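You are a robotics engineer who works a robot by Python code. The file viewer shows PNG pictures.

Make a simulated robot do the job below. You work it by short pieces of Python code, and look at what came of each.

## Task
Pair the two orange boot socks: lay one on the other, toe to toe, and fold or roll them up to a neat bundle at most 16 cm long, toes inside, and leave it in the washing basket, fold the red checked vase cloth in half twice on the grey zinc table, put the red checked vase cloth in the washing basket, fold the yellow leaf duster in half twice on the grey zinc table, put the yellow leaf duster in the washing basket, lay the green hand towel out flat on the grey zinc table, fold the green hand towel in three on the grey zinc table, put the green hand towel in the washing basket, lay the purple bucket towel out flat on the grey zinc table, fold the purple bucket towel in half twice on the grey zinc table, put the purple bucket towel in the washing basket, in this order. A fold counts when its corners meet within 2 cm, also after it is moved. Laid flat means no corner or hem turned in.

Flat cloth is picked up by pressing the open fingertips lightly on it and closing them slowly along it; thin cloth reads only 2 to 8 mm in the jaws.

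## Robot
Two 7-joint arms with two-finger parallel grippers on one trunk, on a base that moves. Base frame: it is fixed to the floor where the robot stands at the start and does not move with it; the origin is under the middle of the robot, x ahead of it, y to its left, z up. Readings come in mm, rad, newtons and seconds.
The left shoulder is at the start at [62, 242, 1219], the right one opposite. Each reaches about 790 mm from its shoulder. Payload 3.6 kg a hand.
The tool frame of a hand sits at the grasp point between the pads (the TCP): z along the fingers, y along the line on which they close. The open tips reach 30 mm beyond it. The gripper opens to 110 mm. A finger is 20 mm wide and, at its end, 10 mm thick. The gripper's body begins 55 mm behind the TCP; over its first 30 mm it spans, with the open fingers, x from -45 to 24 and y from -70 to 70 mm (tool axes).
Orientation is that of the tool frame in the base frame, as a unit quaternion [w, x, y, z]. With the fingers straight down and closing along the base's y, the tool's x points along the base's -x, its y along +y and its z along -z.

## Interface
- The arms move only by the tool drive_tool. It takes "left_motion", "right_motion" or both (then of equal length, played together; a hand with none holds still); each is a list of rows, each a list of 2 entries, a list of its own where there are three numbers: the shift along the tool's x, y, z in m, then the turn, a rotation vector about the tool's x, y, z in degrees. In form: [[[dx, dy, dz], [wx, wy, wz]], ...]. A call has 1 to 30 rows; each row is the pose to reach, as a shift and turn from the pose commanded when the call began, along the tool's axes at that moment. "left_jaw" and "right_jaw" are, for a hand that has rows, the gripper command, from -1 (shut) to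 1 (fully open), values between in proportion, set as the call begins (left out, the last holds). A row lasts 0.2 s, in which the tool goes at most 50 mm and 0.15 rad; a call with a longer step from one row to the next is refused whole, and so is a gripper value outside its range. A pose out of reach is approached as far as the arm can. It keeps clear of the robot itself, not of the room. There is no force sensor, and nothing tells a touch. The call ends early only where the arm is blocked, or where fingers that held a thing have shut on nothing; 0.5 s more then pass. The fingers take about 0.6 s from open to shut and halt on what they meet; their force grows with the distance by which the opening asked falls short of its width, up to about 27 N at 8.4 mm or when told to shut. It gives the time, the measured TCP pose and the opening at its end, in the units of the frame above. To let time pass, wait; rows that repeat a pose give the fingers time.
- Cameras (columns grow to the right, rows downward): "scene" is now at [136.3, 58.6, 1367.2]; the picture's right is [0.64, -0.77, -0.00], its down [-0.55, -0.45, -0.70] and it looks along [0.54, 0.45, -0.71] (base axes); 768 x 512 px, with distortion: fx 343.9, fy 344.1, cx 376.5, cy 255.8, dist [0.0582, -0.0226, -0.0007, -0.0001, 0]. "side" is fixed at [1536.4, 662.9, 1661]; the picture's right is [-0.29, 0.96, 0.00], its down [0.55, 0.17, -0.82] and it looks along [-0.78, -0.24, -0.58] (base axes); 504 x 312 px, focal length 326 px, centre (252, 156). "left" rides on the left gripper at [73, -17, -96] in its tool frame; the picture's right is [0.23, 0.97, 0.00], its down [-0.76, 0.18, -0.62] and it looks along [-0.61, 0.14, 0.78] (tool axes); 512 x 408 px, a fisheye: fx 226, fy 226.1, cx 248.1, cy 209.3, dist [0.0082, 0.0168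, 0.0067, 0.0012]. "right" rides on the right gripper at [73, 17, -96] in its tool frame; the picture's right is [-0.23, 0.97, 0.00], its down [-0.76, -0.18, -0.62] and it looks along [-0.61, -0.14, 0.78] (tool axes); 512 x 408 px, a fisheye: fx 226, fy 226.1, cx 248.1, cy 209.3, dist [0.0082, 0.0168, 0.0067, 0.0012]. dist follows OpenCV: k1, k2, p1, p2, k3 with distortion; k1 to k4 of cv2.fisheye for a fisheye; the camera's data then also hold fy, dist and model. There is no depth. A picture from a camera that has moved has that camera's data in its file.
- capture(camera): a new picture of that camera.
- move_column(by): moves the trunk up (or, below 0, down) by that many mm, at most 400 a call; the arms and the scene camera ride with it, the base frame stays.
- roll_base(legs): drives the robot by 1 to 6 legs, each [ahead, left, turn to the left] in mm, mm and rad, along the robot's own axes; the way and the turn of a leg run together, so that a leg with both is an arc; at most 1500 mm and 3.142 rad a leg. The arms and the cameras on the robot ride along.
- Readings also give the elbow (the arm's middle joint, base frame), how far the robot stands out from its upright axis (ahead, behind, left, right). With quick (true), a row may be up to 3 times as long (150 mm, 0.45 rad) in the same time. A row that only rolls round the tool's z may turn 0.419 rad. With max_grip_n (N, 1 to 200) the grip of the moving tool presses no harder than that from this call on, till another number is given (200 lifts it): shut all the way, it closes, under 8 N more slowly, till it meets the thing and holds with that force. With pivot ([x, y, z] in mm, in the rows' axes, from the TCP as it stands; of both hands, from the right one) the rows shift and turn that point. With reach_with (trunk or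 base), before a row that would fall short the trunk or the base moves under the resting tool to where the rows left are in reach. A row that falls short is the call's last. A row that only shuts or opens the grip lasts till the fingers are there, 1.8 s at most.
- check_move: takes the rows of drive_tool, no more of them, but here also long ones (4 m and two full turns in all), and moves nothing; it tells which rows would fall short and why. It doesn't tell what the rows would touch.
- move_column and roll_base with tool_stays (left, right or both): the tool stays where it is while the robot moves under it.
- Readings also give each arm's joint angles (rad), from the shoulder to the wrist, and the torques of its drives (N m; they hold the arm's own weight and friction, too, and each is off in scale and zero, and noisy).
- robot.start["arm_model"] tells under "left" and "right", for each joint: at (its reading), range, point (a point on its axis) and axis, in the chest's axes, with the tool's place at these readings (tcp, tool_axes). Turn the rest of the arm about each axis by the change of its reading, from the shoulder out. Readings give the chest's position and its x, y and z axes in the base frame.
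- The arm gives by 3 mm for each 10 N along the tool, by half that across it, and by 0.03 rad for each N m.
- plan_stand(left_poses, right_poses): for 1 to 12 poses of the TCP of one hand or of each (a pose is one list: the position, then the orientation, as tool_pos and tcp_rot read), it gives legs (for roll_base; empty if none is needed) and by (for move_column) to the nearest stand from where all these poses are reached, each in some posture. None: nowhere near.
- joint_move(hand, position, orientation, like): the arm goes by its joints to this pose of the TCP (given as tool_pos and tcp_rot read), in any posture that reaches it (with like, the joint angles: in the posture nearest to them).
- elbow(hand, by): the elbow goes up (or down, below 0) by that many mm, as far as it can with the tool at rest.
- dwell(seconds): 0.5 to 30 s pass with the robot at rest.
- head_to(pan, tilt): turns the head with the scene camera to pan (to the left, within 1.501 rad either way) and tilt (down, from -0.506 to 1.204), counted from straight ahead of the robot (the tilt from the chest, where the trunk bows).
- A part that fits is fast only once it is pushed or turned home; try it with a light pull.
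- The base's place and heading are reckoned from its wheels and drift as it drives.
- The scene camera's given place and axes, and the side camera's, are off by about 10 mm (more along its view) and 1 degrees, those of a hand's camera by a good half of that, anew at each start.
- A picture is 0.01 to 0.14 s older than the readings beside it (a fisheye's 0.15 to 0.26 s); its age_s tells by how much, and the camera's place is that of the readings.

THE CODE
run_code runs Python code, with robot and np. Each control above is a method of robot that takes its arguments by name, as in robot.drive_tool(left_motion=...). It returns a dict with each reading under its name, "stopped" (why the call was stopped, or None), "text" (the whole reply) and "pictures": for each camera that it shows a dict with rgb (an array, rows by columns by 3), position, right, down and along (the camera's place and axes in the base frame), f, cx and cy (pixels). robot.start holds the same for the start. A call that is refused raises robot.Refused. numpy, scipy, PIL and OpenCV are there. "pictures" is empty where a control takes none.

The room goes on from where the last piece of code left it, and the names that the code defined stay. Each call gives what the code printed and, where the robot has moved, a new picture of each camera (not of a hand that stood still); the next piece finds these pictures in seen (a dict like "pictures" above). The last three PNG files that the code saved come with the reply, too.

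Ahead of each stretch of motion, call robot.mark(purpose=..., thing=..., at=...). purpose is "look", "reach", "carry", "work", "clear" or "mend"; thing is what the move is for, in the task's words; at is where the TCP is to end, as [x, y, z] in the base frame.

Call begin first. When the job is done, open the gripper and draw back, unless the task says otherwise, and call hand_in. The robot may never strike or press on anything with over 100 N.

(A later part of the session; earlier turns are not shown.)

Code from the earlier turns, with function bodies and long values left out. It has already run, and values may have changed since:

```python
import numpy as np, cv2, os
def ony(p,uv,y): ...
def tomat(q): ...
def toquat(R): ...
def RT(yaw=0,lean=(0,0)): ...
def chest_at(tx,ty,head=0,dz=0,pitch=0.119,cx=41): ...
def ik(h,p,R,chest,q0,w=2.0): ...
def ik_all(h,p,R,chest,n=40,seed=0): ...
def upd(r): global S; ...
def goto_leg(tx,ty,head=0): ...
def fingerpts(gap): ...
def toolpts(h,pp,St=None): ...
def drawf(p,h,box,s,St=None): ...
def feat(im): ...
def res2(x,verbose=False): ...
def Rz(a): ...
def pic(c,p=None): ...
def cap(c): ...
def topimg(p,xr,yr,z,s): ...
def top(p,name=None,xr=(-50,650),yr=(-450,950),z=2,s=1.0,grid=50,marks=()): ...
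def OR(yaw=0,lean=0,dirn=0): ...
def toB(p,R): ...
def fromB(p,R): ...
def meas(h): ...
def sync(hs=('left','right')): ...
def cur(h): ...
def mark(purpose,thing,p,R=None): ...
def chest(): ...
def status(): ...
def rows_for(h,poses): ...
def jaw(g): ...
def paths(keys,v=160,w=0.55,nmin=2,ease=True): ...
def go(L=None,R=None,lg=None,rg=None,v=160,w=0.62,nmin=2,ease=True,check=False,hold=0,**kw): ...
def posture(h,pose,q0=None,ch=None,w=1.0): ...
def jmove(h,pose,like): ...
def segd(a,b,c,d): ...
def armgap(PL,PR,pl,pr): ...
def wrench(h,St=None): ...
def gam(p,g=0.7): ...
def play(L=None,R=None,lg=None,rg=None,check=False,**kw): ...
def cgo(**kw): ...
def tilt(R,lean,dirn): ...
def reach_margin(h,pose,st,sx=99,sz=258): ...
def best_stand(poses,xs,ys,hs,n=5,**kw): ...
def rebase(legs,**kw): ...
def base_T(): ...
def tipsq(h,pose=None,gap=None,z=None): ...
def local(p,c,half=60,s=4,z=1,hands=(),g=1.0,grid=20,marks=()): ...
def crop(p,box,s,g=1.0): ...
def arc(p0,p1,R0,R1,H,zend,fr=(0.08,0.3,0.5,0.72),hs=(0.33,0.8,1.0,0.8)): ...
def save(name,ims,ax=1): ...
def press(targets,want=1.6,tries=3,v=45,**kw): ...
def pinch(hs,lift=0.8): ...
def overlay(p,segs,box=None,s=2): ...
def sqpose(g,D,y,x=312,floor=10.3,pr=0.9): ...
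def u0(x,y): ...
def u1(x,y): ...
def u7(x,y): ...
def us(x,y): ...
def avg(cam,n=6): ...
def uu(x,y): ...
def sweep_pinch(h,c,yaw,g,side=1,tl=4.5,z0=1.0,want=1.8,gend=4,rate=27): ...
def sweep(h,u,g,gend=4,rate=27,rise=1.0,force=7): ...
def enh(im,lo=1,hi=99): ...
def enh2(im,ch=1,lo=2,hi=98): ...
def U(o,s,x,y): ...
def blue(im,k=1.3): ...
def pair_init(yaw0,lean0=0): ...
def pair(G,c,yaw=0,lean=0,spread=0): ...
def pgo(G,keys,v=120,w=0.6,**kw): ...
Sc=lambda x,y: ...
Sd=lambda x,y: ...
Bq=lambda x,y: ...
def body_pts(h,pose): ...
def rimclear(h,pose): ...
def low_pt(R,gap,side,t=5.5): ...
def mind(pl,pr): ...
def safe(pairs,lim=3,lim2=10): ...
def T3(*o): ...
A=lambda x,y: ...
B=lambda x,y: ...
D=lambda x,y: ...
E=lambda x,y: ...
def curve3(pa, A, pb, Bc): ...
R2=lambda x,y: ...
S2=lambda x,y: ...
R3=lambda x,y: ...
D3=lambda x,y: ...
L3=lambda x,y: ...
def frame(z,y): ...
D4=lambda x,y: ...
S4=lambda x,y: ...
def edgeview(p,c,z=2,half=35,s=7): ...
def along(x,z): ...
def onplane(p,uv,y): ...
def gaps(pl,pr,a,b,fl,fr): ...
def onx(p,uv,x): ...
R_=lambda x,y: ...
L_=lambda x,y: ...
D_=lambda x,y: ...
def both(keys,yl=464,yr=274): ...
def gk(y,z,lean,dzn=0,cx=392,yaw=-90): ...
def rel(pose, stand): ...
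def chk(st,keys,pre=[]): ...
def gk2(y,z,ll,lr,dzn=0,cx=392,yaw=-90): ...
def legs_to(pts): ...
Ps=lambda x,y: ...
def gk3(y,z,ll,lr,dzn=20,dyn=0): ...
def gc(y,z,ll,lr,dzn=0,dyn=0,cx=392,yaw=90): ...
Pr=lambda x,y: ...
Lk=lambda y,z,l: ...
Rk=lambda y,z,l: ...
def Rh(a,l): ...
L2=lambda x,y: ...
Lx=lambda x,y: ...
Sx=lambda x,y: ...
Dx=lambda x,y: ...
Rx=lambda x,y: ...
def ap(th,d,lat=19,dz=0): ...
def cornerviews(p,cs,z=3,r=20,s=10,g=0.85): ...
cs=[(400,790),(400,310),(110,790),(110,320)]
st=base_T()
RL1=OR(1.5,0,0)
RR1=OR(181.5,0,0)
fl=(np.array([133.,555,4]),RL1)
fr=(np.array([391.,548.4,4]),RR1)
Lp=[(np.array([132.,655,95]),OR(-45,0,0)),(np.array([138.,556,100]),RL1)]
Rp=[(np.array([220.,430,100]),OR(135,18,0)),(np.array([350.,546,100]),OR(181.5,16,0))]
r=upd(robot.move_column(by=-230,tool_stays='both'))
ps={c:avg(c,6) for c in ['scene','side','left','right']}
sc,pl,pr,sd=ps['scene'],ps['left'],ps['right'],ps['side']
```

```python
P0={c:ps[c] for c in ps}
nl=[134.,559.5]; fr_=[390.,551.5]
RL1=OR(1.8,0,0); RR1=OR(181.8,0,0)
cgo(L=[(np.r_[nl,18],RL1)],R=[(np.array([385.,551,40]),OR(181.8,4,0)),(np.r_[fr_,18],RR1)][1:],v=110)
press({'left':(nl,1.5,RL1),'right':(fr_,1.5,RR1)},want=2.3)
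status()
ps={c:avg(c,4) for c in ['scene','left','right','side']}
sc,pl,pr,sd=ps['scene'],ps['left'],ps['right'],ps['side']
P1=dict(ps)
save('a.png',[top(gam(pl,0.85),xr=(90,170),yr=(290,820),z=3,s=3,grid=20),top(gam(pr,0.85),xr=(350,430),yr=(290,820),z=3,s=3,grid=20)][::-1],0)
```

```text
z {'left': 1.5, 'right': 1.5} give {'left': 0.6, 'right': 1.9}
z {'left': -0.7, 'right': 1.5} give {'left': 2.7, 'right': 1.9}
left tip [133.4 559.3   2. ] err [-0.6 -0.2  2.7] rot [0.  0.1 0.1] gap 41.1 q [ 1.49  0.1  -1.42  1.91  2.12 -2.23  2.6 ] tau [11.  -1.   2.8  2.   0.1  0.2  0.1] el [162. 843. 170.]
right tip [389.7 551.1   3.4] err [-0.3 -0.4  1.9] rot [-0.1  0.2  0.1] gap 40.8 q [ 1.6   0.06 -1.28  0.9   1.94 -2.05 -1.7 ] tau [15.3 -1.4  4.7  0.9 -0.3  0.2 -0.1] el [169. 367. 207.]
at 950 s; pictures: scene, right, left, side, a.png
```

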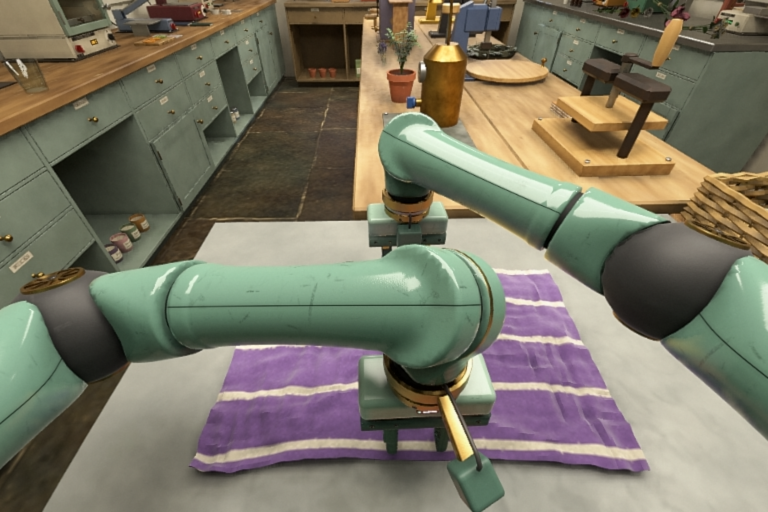

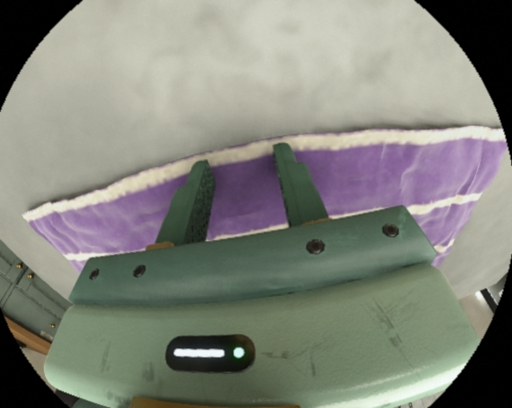

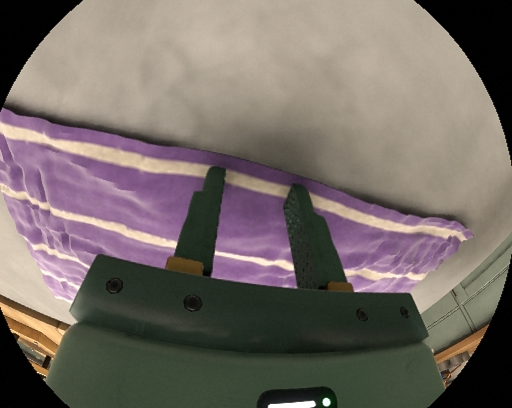

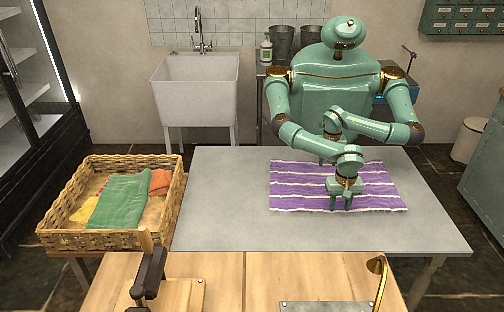

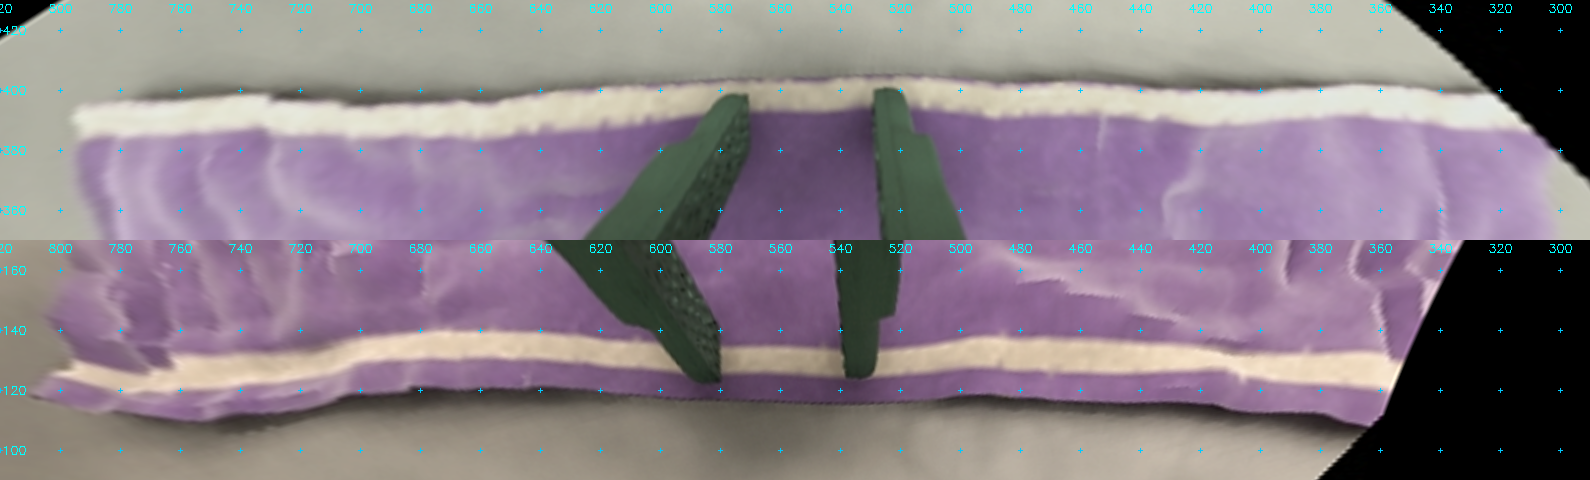

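```python
mark('work','purple bucket towel',(390,551,4),RR1)
pinch(['left','right'])
ps={c:avg(c,4) for c in ['scene','left','right','side']}
sc,pl,pr,sd=ps['scene'],ps['left'],ps['right'],ps['side']
save('a.png',[top(gam(P1['side'],0.85),xr=(80,430),yr=(290,820),z=3,s=2,grid=20)[:, :],top(gam(sd,0.85),xr=(80,430),yr=(290,820),z=3,s=2,grid=20)],0)
save('b.png',[top(gam(P1['scene'],0.85),xr=(90,220),yr=(290,820),z=3,s=3,grid=20),top(gam(sc,0.85),xr=(90,220),yr=(290,820),z=3,s=3,grid=20),top(gam(P1['right'],0.85),xr=(330,420),yr=(290,820),z=3,s=3,grid=20),top(gam(pr,0.85),xr=(330,420),yr=(290,820),z=3,s=3,grid=20)],0)
```

```text
gaps {'left': 2.6, 'right': 2.9} {'left': 2.6, 'right': 2.6}
at 953 s; pictures: scene, right, left, side, a.png, b.png
```

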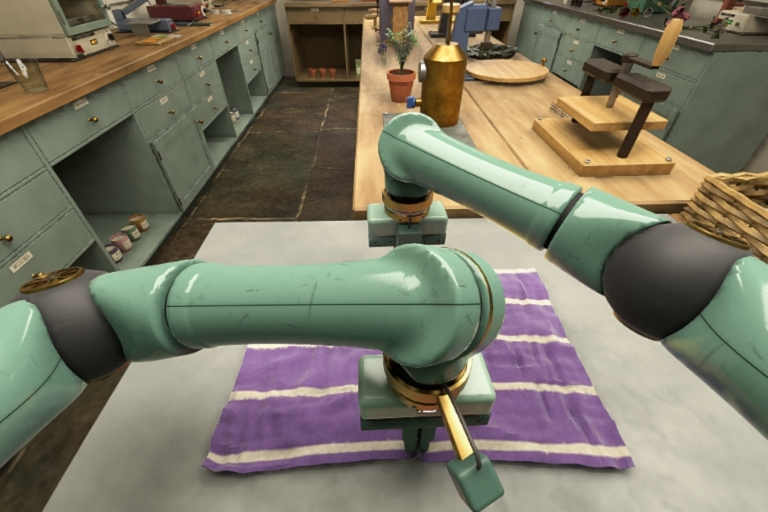

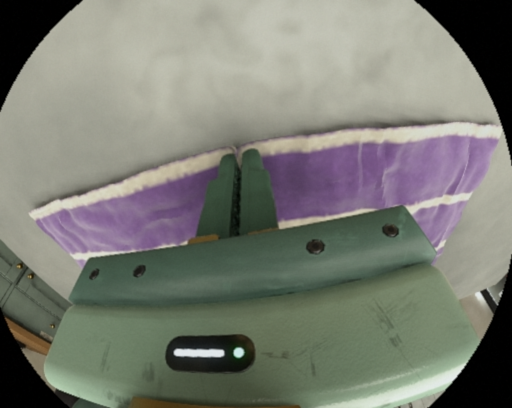

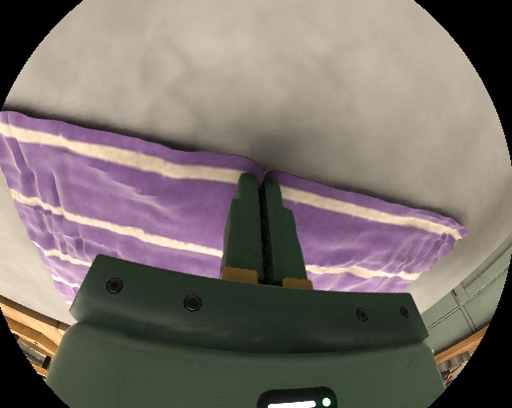

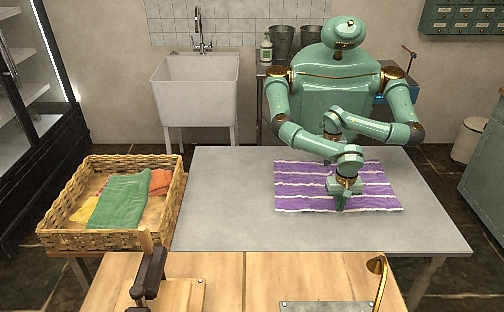

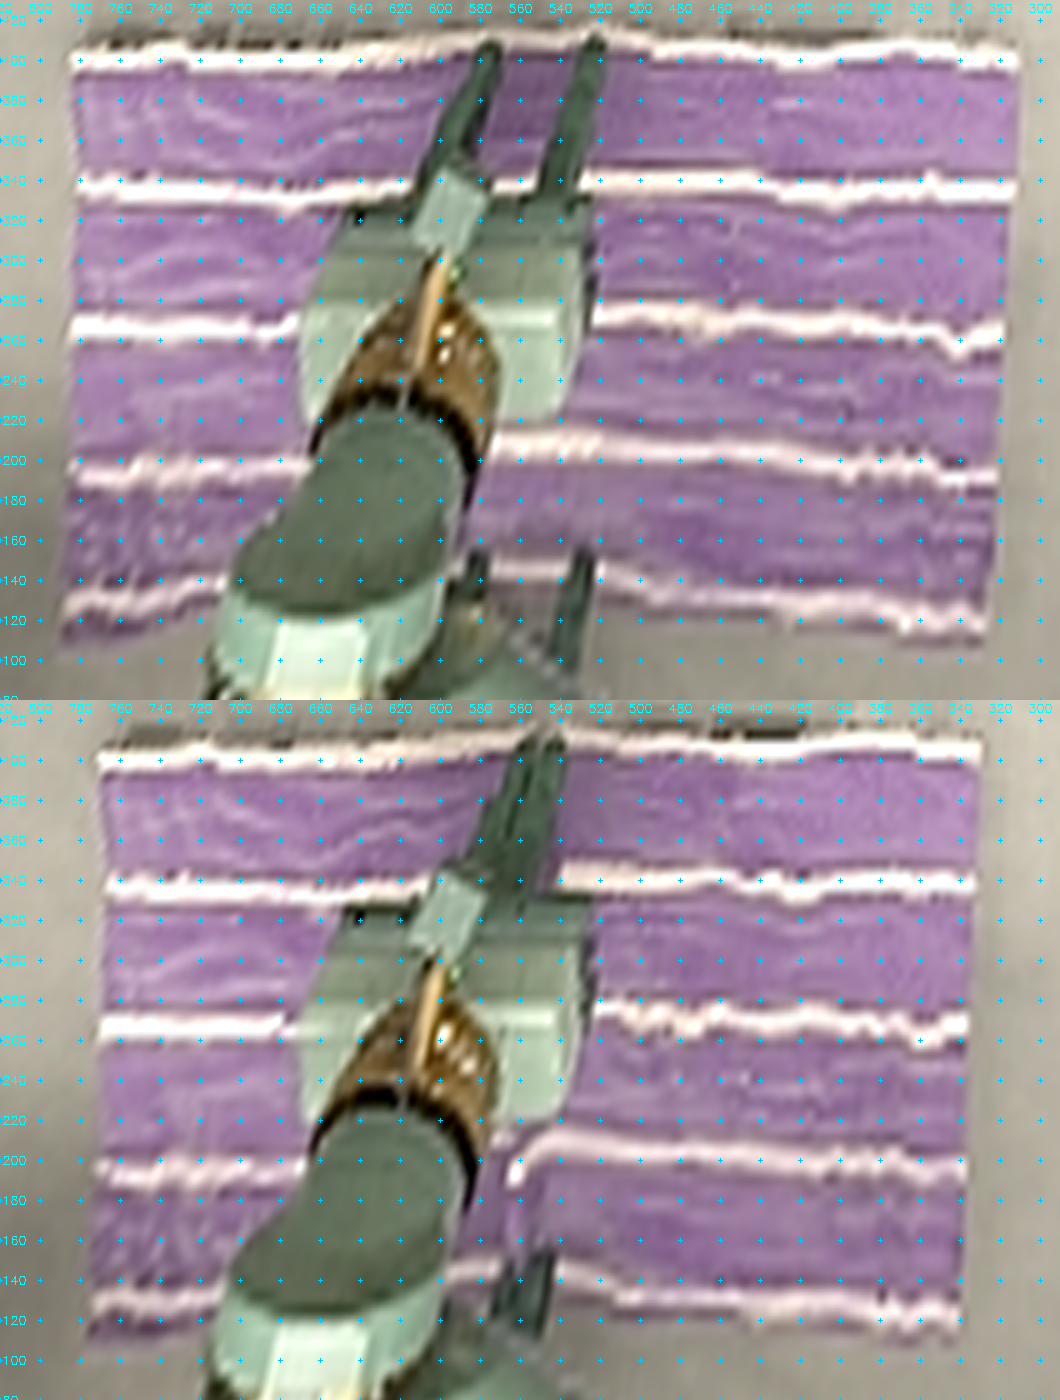

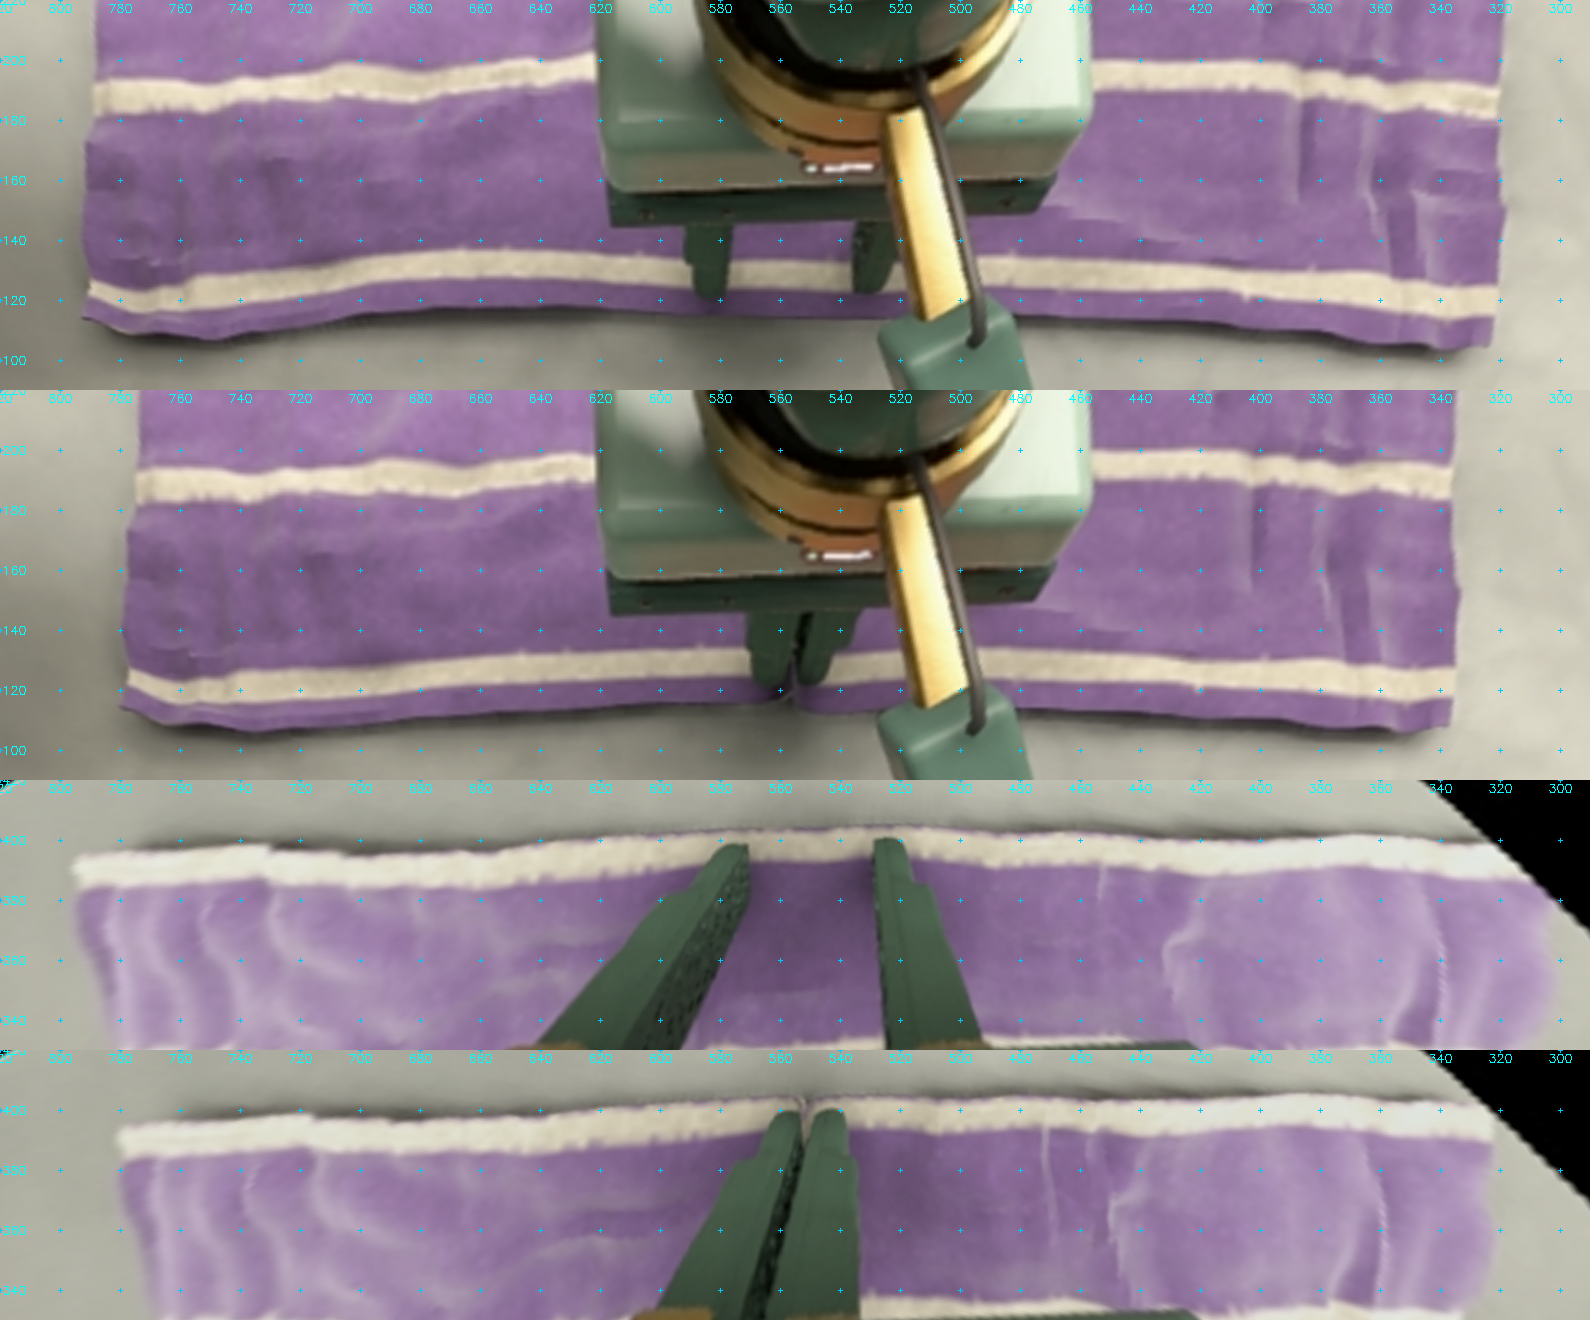

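```python
G,c0=pair_init(91.8); print(c0,G['d'])
up=[((c0[0]-4,c0[1],70),91.8,0,0),((235,565,160),68,2,0),((175,585,238),25,8,1),((118,590,242),0,10,2)]
lay=[((150,590,212),0,4,2),((270,590,118),0,-6,2),((385,590,26),0,-12,2),((404,590,9),0,-12,2)]
P=[pair(G,*k) for k in up+lay]
print([(round(reach_margin('left',p[0],st)),round(reach_margin('right',p[1],st))) for p in P])
print(go(L=[p[0] for p in P[:4]],R=[p[1] for p in P[:4]],check=True)[:300])
print(go(L=[p[0] for p in P],R=[p[1] for p in P],check=True)[:300])
```

```text
[262.         555.5          1.20002998] [  8.0186034  127.81119669  -1.09997002]
[(114, 27), (119, 65), (99, 156), (81, 66), (107, 91), (127, 144), (-1, 16), (-20, -3)]
every row is in reach
check (29 rows): left hand would fall short: row 29 (row 29: the arm is stretched; short by 7.0 mm and 0.0 rad; the last pose is in reach with the trunk moved by -150.0 mm; with reach_with the robot looks for a place from which the rows are in reach)
left hand would fall short: row 29 (row 29: the arm is stretched; short by 7.0 mm and 0.0 rad; the last pose is in reach with the trunk moved by -150.0 mm; with reach_with the robot looks for a place from which the rows are in reach)
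at 953 s; pictures: scene, side
```

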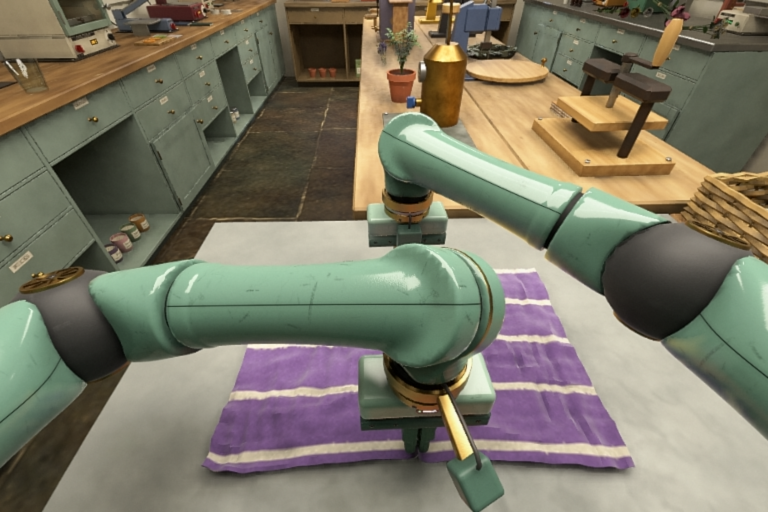

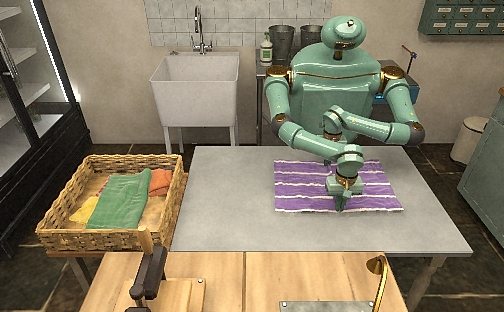

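```python
G,c0=pair_init(88.2); print(c0,G['d'])
up=[((c0[0]-4,c0[1],70),88.2,0,0),((230,565,160),66,2,0),((165,585,238),25,8,1),((100,590,243),0,8,2)]
lay=[((132,590,212),0,4,2),((252,590,118),0,-5,2),((367,590,26),0,-10,2),((386,590,9),0,-10,2)]
P=[pair(G,*k) for k in up+lay]
t=go(L=[p[0] for p in P],R=[p[1] for p in P],check=True); print(t[:200])
assert 'every row' in t
mark('work','purple bucket towel',P[-1][1][0],P[-1][1][1])
pgo(G,up,v=120,w=0.5)
status()
ps={c:avg(c,2) for c in ['scene','left','right','side']}
sc,pl,pr,sd=ps['scene'],ps['left'],ps['right'],ps['side']
save('a.png',[crop(sd,(270,80,400,180),11,0.85)])
save('b.png',[crop(pl,(160,20,360,260),4,0.7),crop(pr,(160,20,360,260),4,0.7)])
```

```text
[262.         555.5          1.20002998] [ -0.02255092 128.06248276  -1.09997002]
every row is in reach
left tip [ 99.4 719.9 241. ] err [-0.6  0.9 -0.9] rot [-0.1  0.   0.2] gap 2.6 q [ 2.35  0.64 -1.35  2.24  2.86 -2.11  0.91] tau [ 9.4 -0.4  3.  -5.1 -0.1 -0.2  0.1] el [  85. 1004.  406.]
right tip [100.5 461.7 244.3] err [0.4 0.7 0.2] rot [-0.3  0.   0. ] gap 2.3 q [ 2.63  0.71 -1.65  2.25  2.83 -1.88  0.47] tau [ 8.1 -2.3  5.1 -4.6 -0.4  0.   0. ] el [ 30. 177. 447.]
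at 959 s; pictures: scene, right, left, side, a.png, b.png
```

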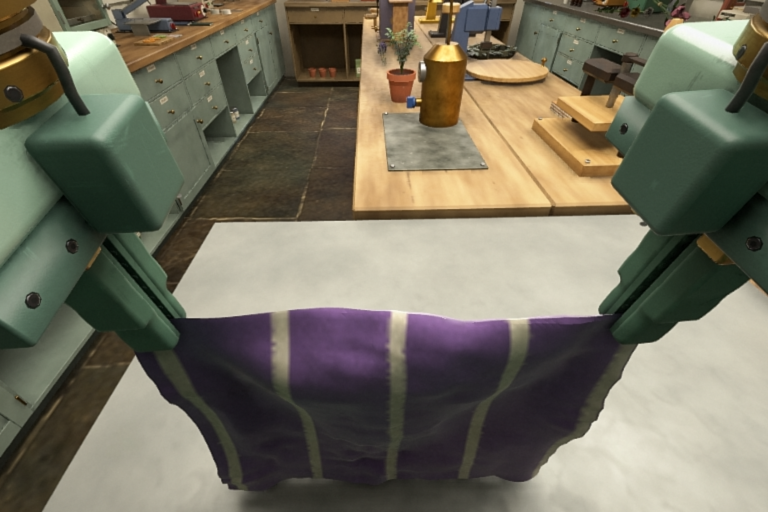

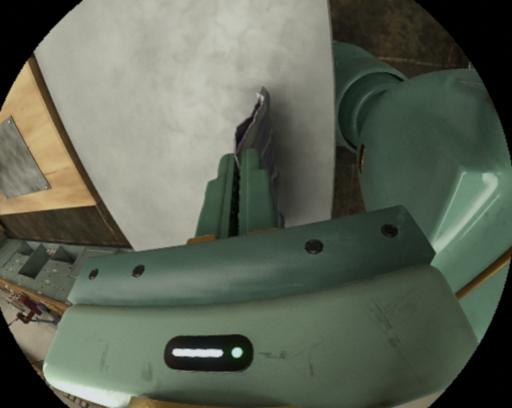

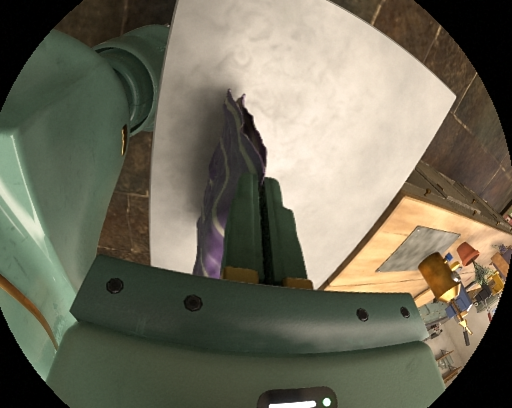

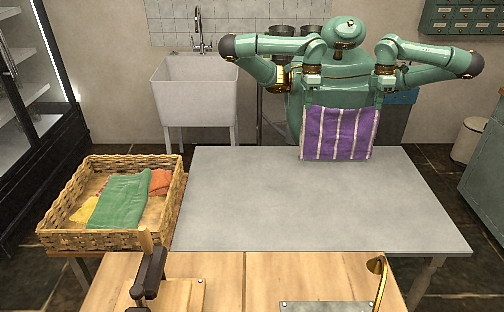

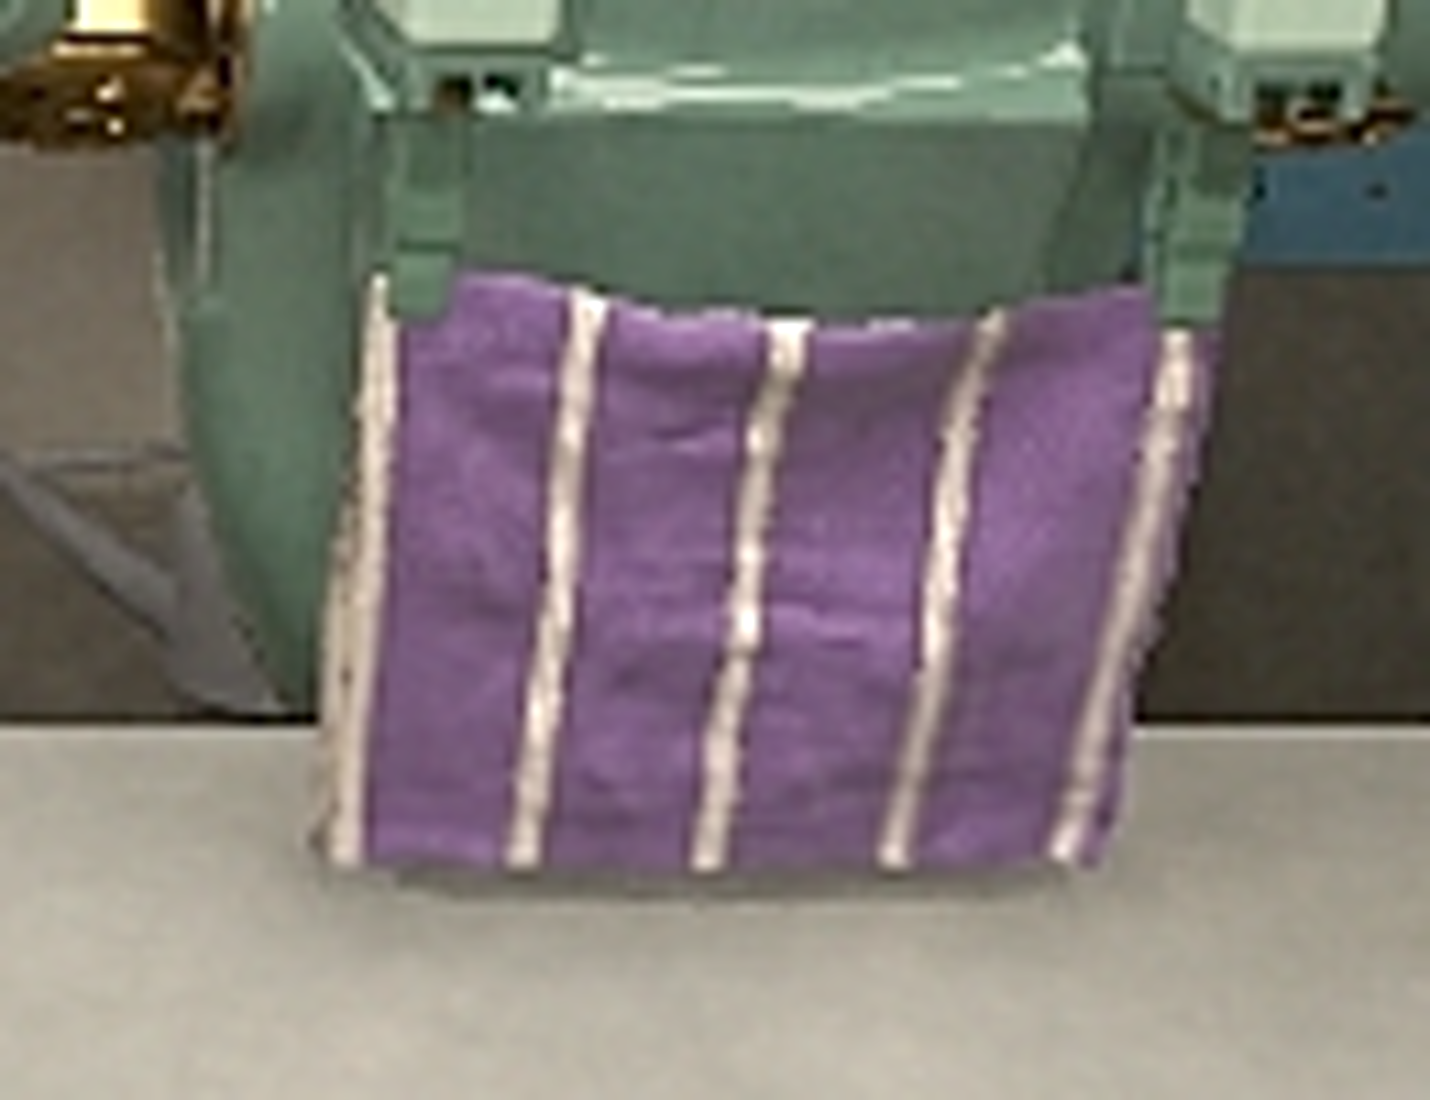

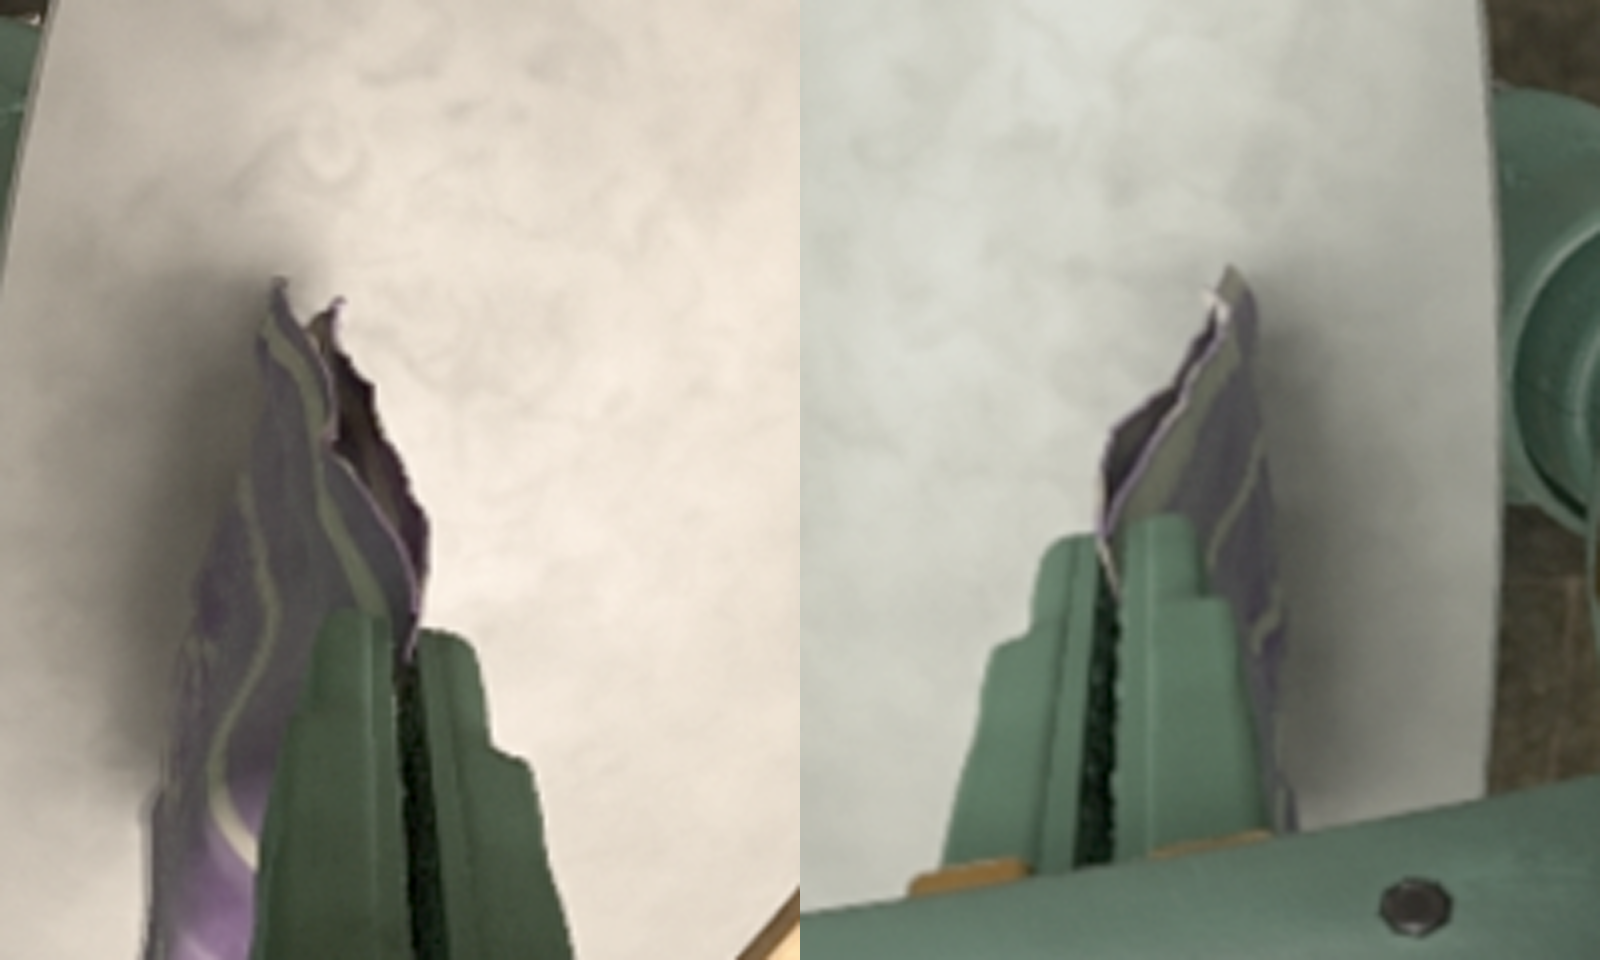

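```python
lay=[((134,590,214),0,4,4),((252,590,118),0,-5,5),((367,590,26),0,-10,5),((386,590,9),0,-10,5)]
pgo(G,lay,v=[80,120,120,60])
status()
ps={c:avg(c,4) for c in ['scene','left','right','side']}
sc,pl,pr,sd=ps['scene'],ps['left'],ps['right'],ps['side']
save('a.png',[top(gam(sc,0.85),xr=(120,420),yr=(410,770),z=5,s=4,grid=20)])
save('b.png',[top(gam(pl,0.85),xr=(130,420),yr=(680,780),z=5,s=5,grid=20),top(gam(pr,0.85),xr=(130,420),yr=(400,500),z=5,s=5,grid=20)])
```

```text
left tip [385.  721.4   8.5] err [-1.   0.8  0.6] rot [-0.2 -0.   0. ] gap 2.6 q [ 1.64  0.17 -1.33  0.8   2.2  -2.2  -0.1 ] tau [16.7  0.3  2.9  2.3  0.1  0.   0. ] el [171. 865. 219.]
right tip [385.9 458.9  10.8] err [-0.1 -0.6  0.7] rot [-0.5  0.  -0.1] gap 2.6 q [ 1.79  0.21 -1.72  0.82  2.42 -1.97 -0.39] tau [18.4 -0.   5.2 -1.  -0.1 -0.  -0. ] el [171. 322. 255.]
at 965 s; pictures: scene, right, left, side, a.png, b.png
```

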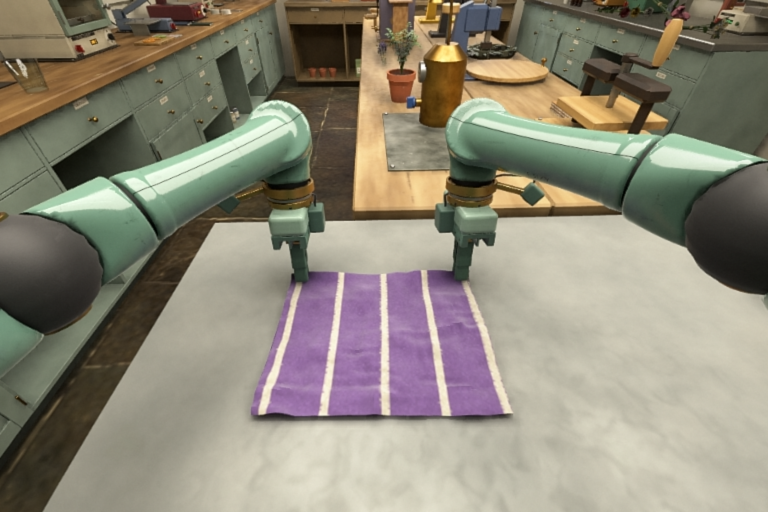

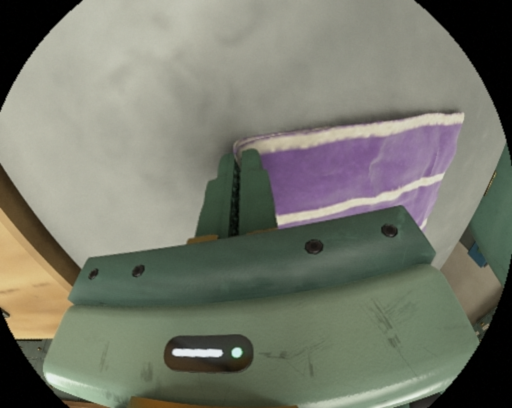

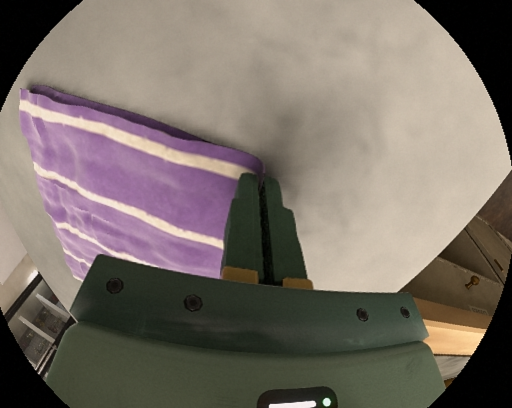

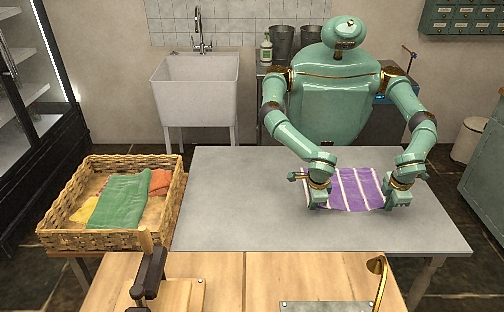

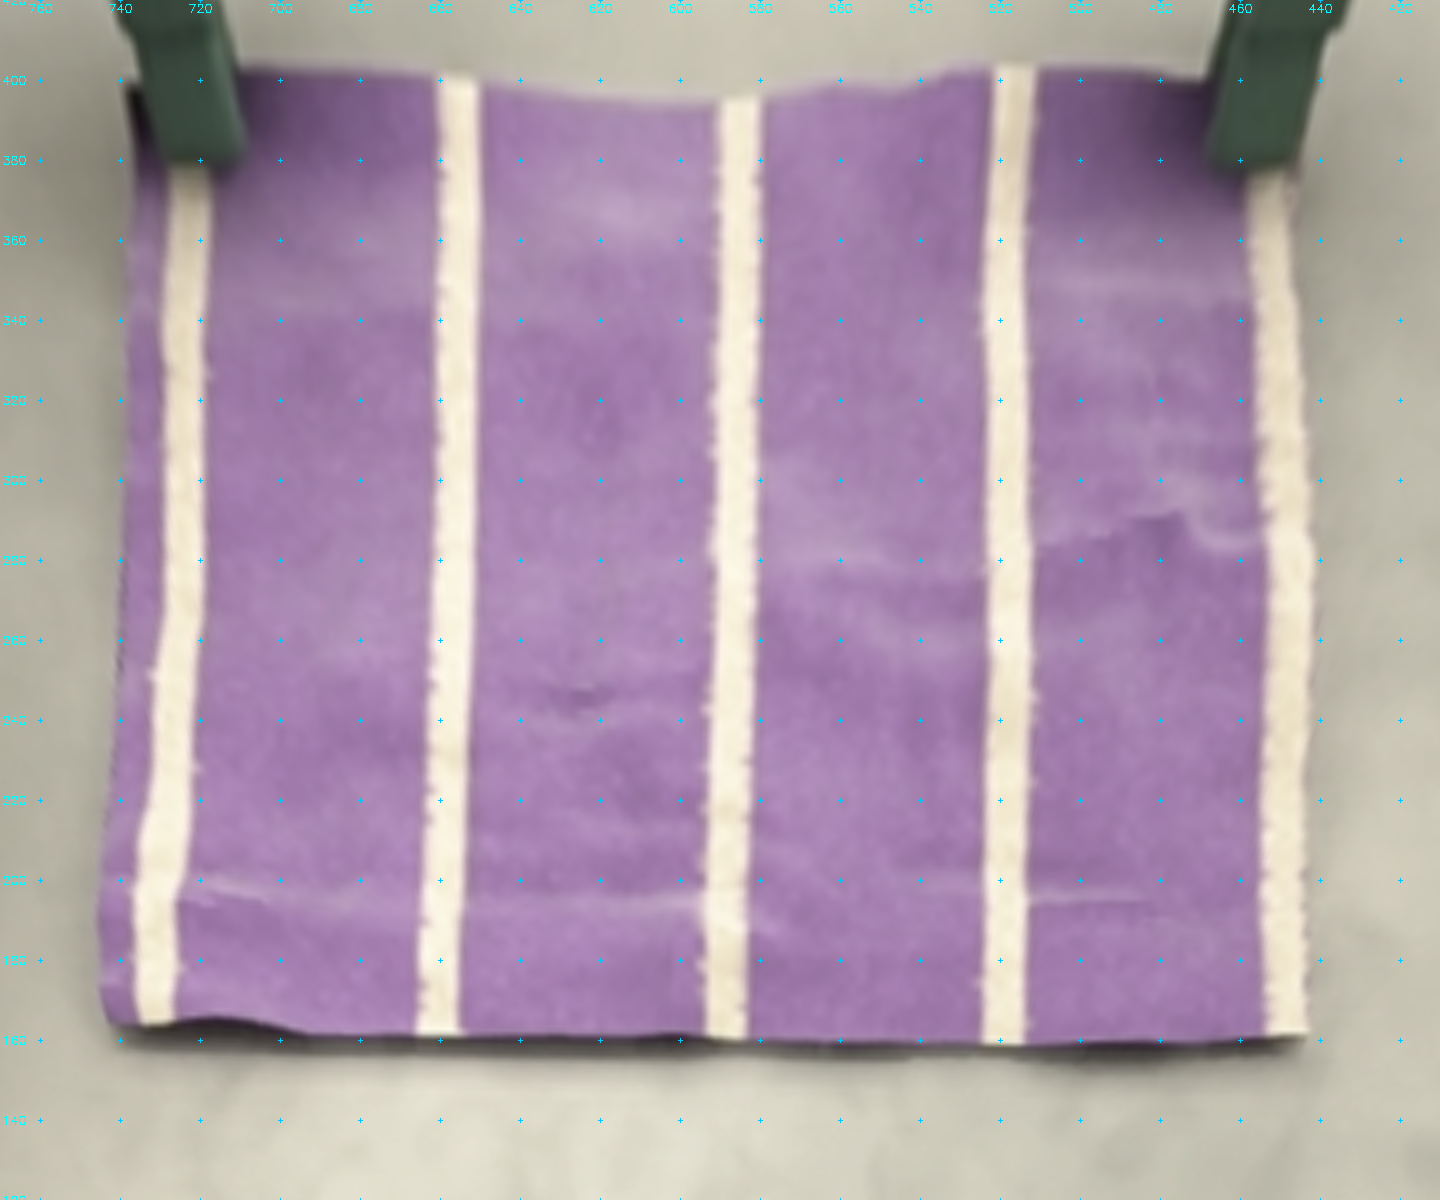

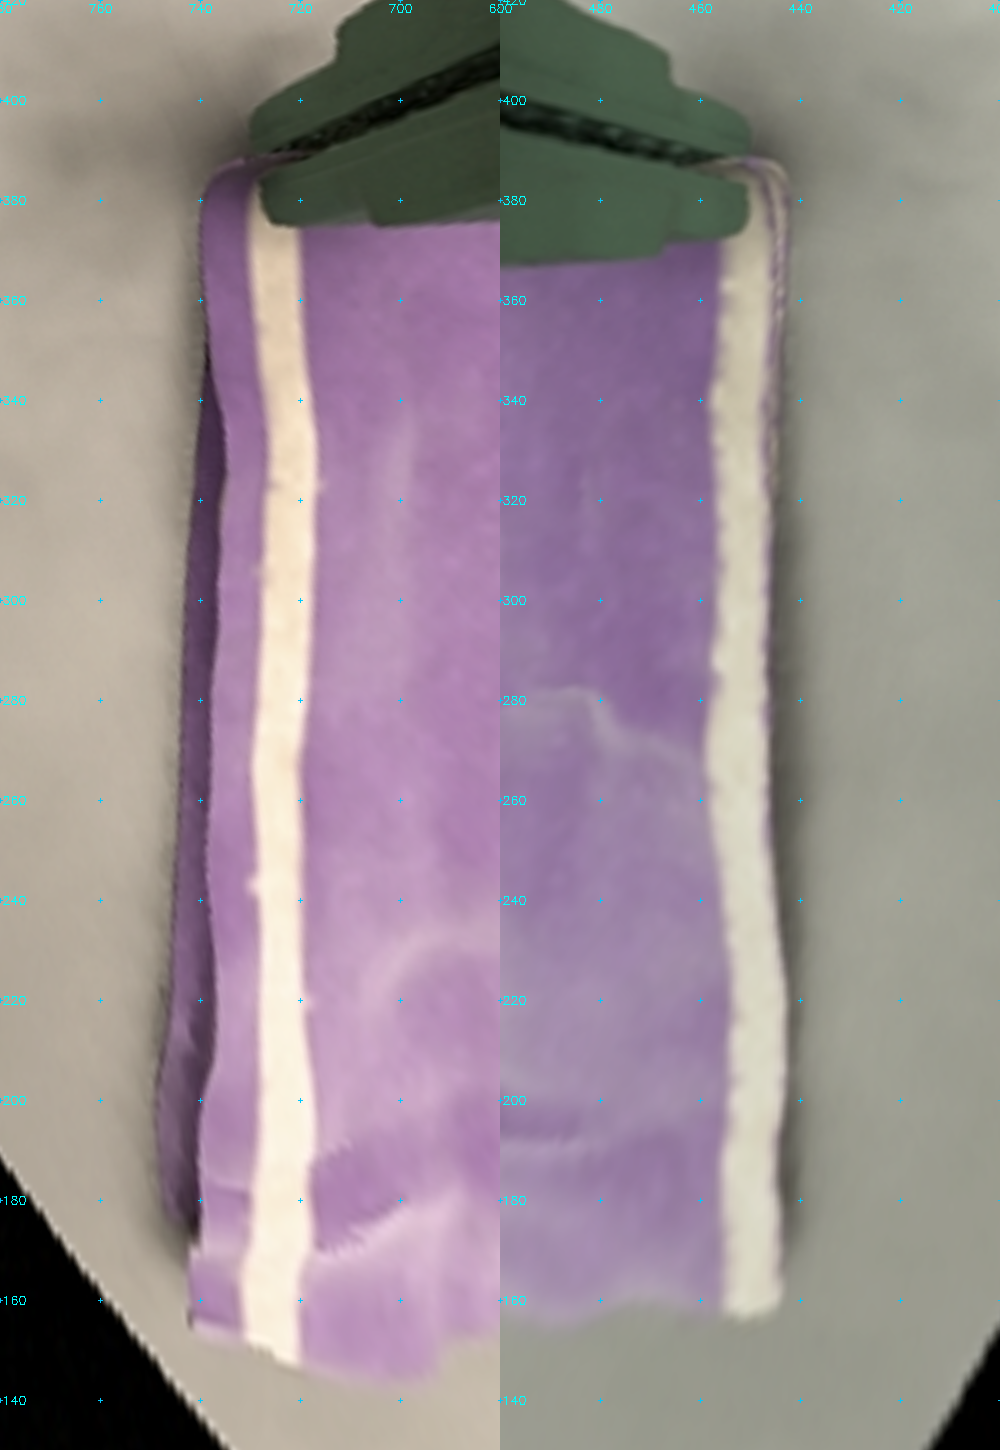

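```python
ps={c:avg(c,10) for c in ['scene','left','right']}
sc,pl,pr=ps['scene'],ps['left'],ps['right']
save('a.png',[crop(sc,(240,385,380,430),12,0.55),crop(sc,(380,385,520,430),12,0.55)],0)
save('b.png',[crop(pl,(10,75,70,125),14,0.6),crop(pr,(415,95,475,145),14,0.6)])
```

```text
at 965 s; pictures: a.png, b.png
```

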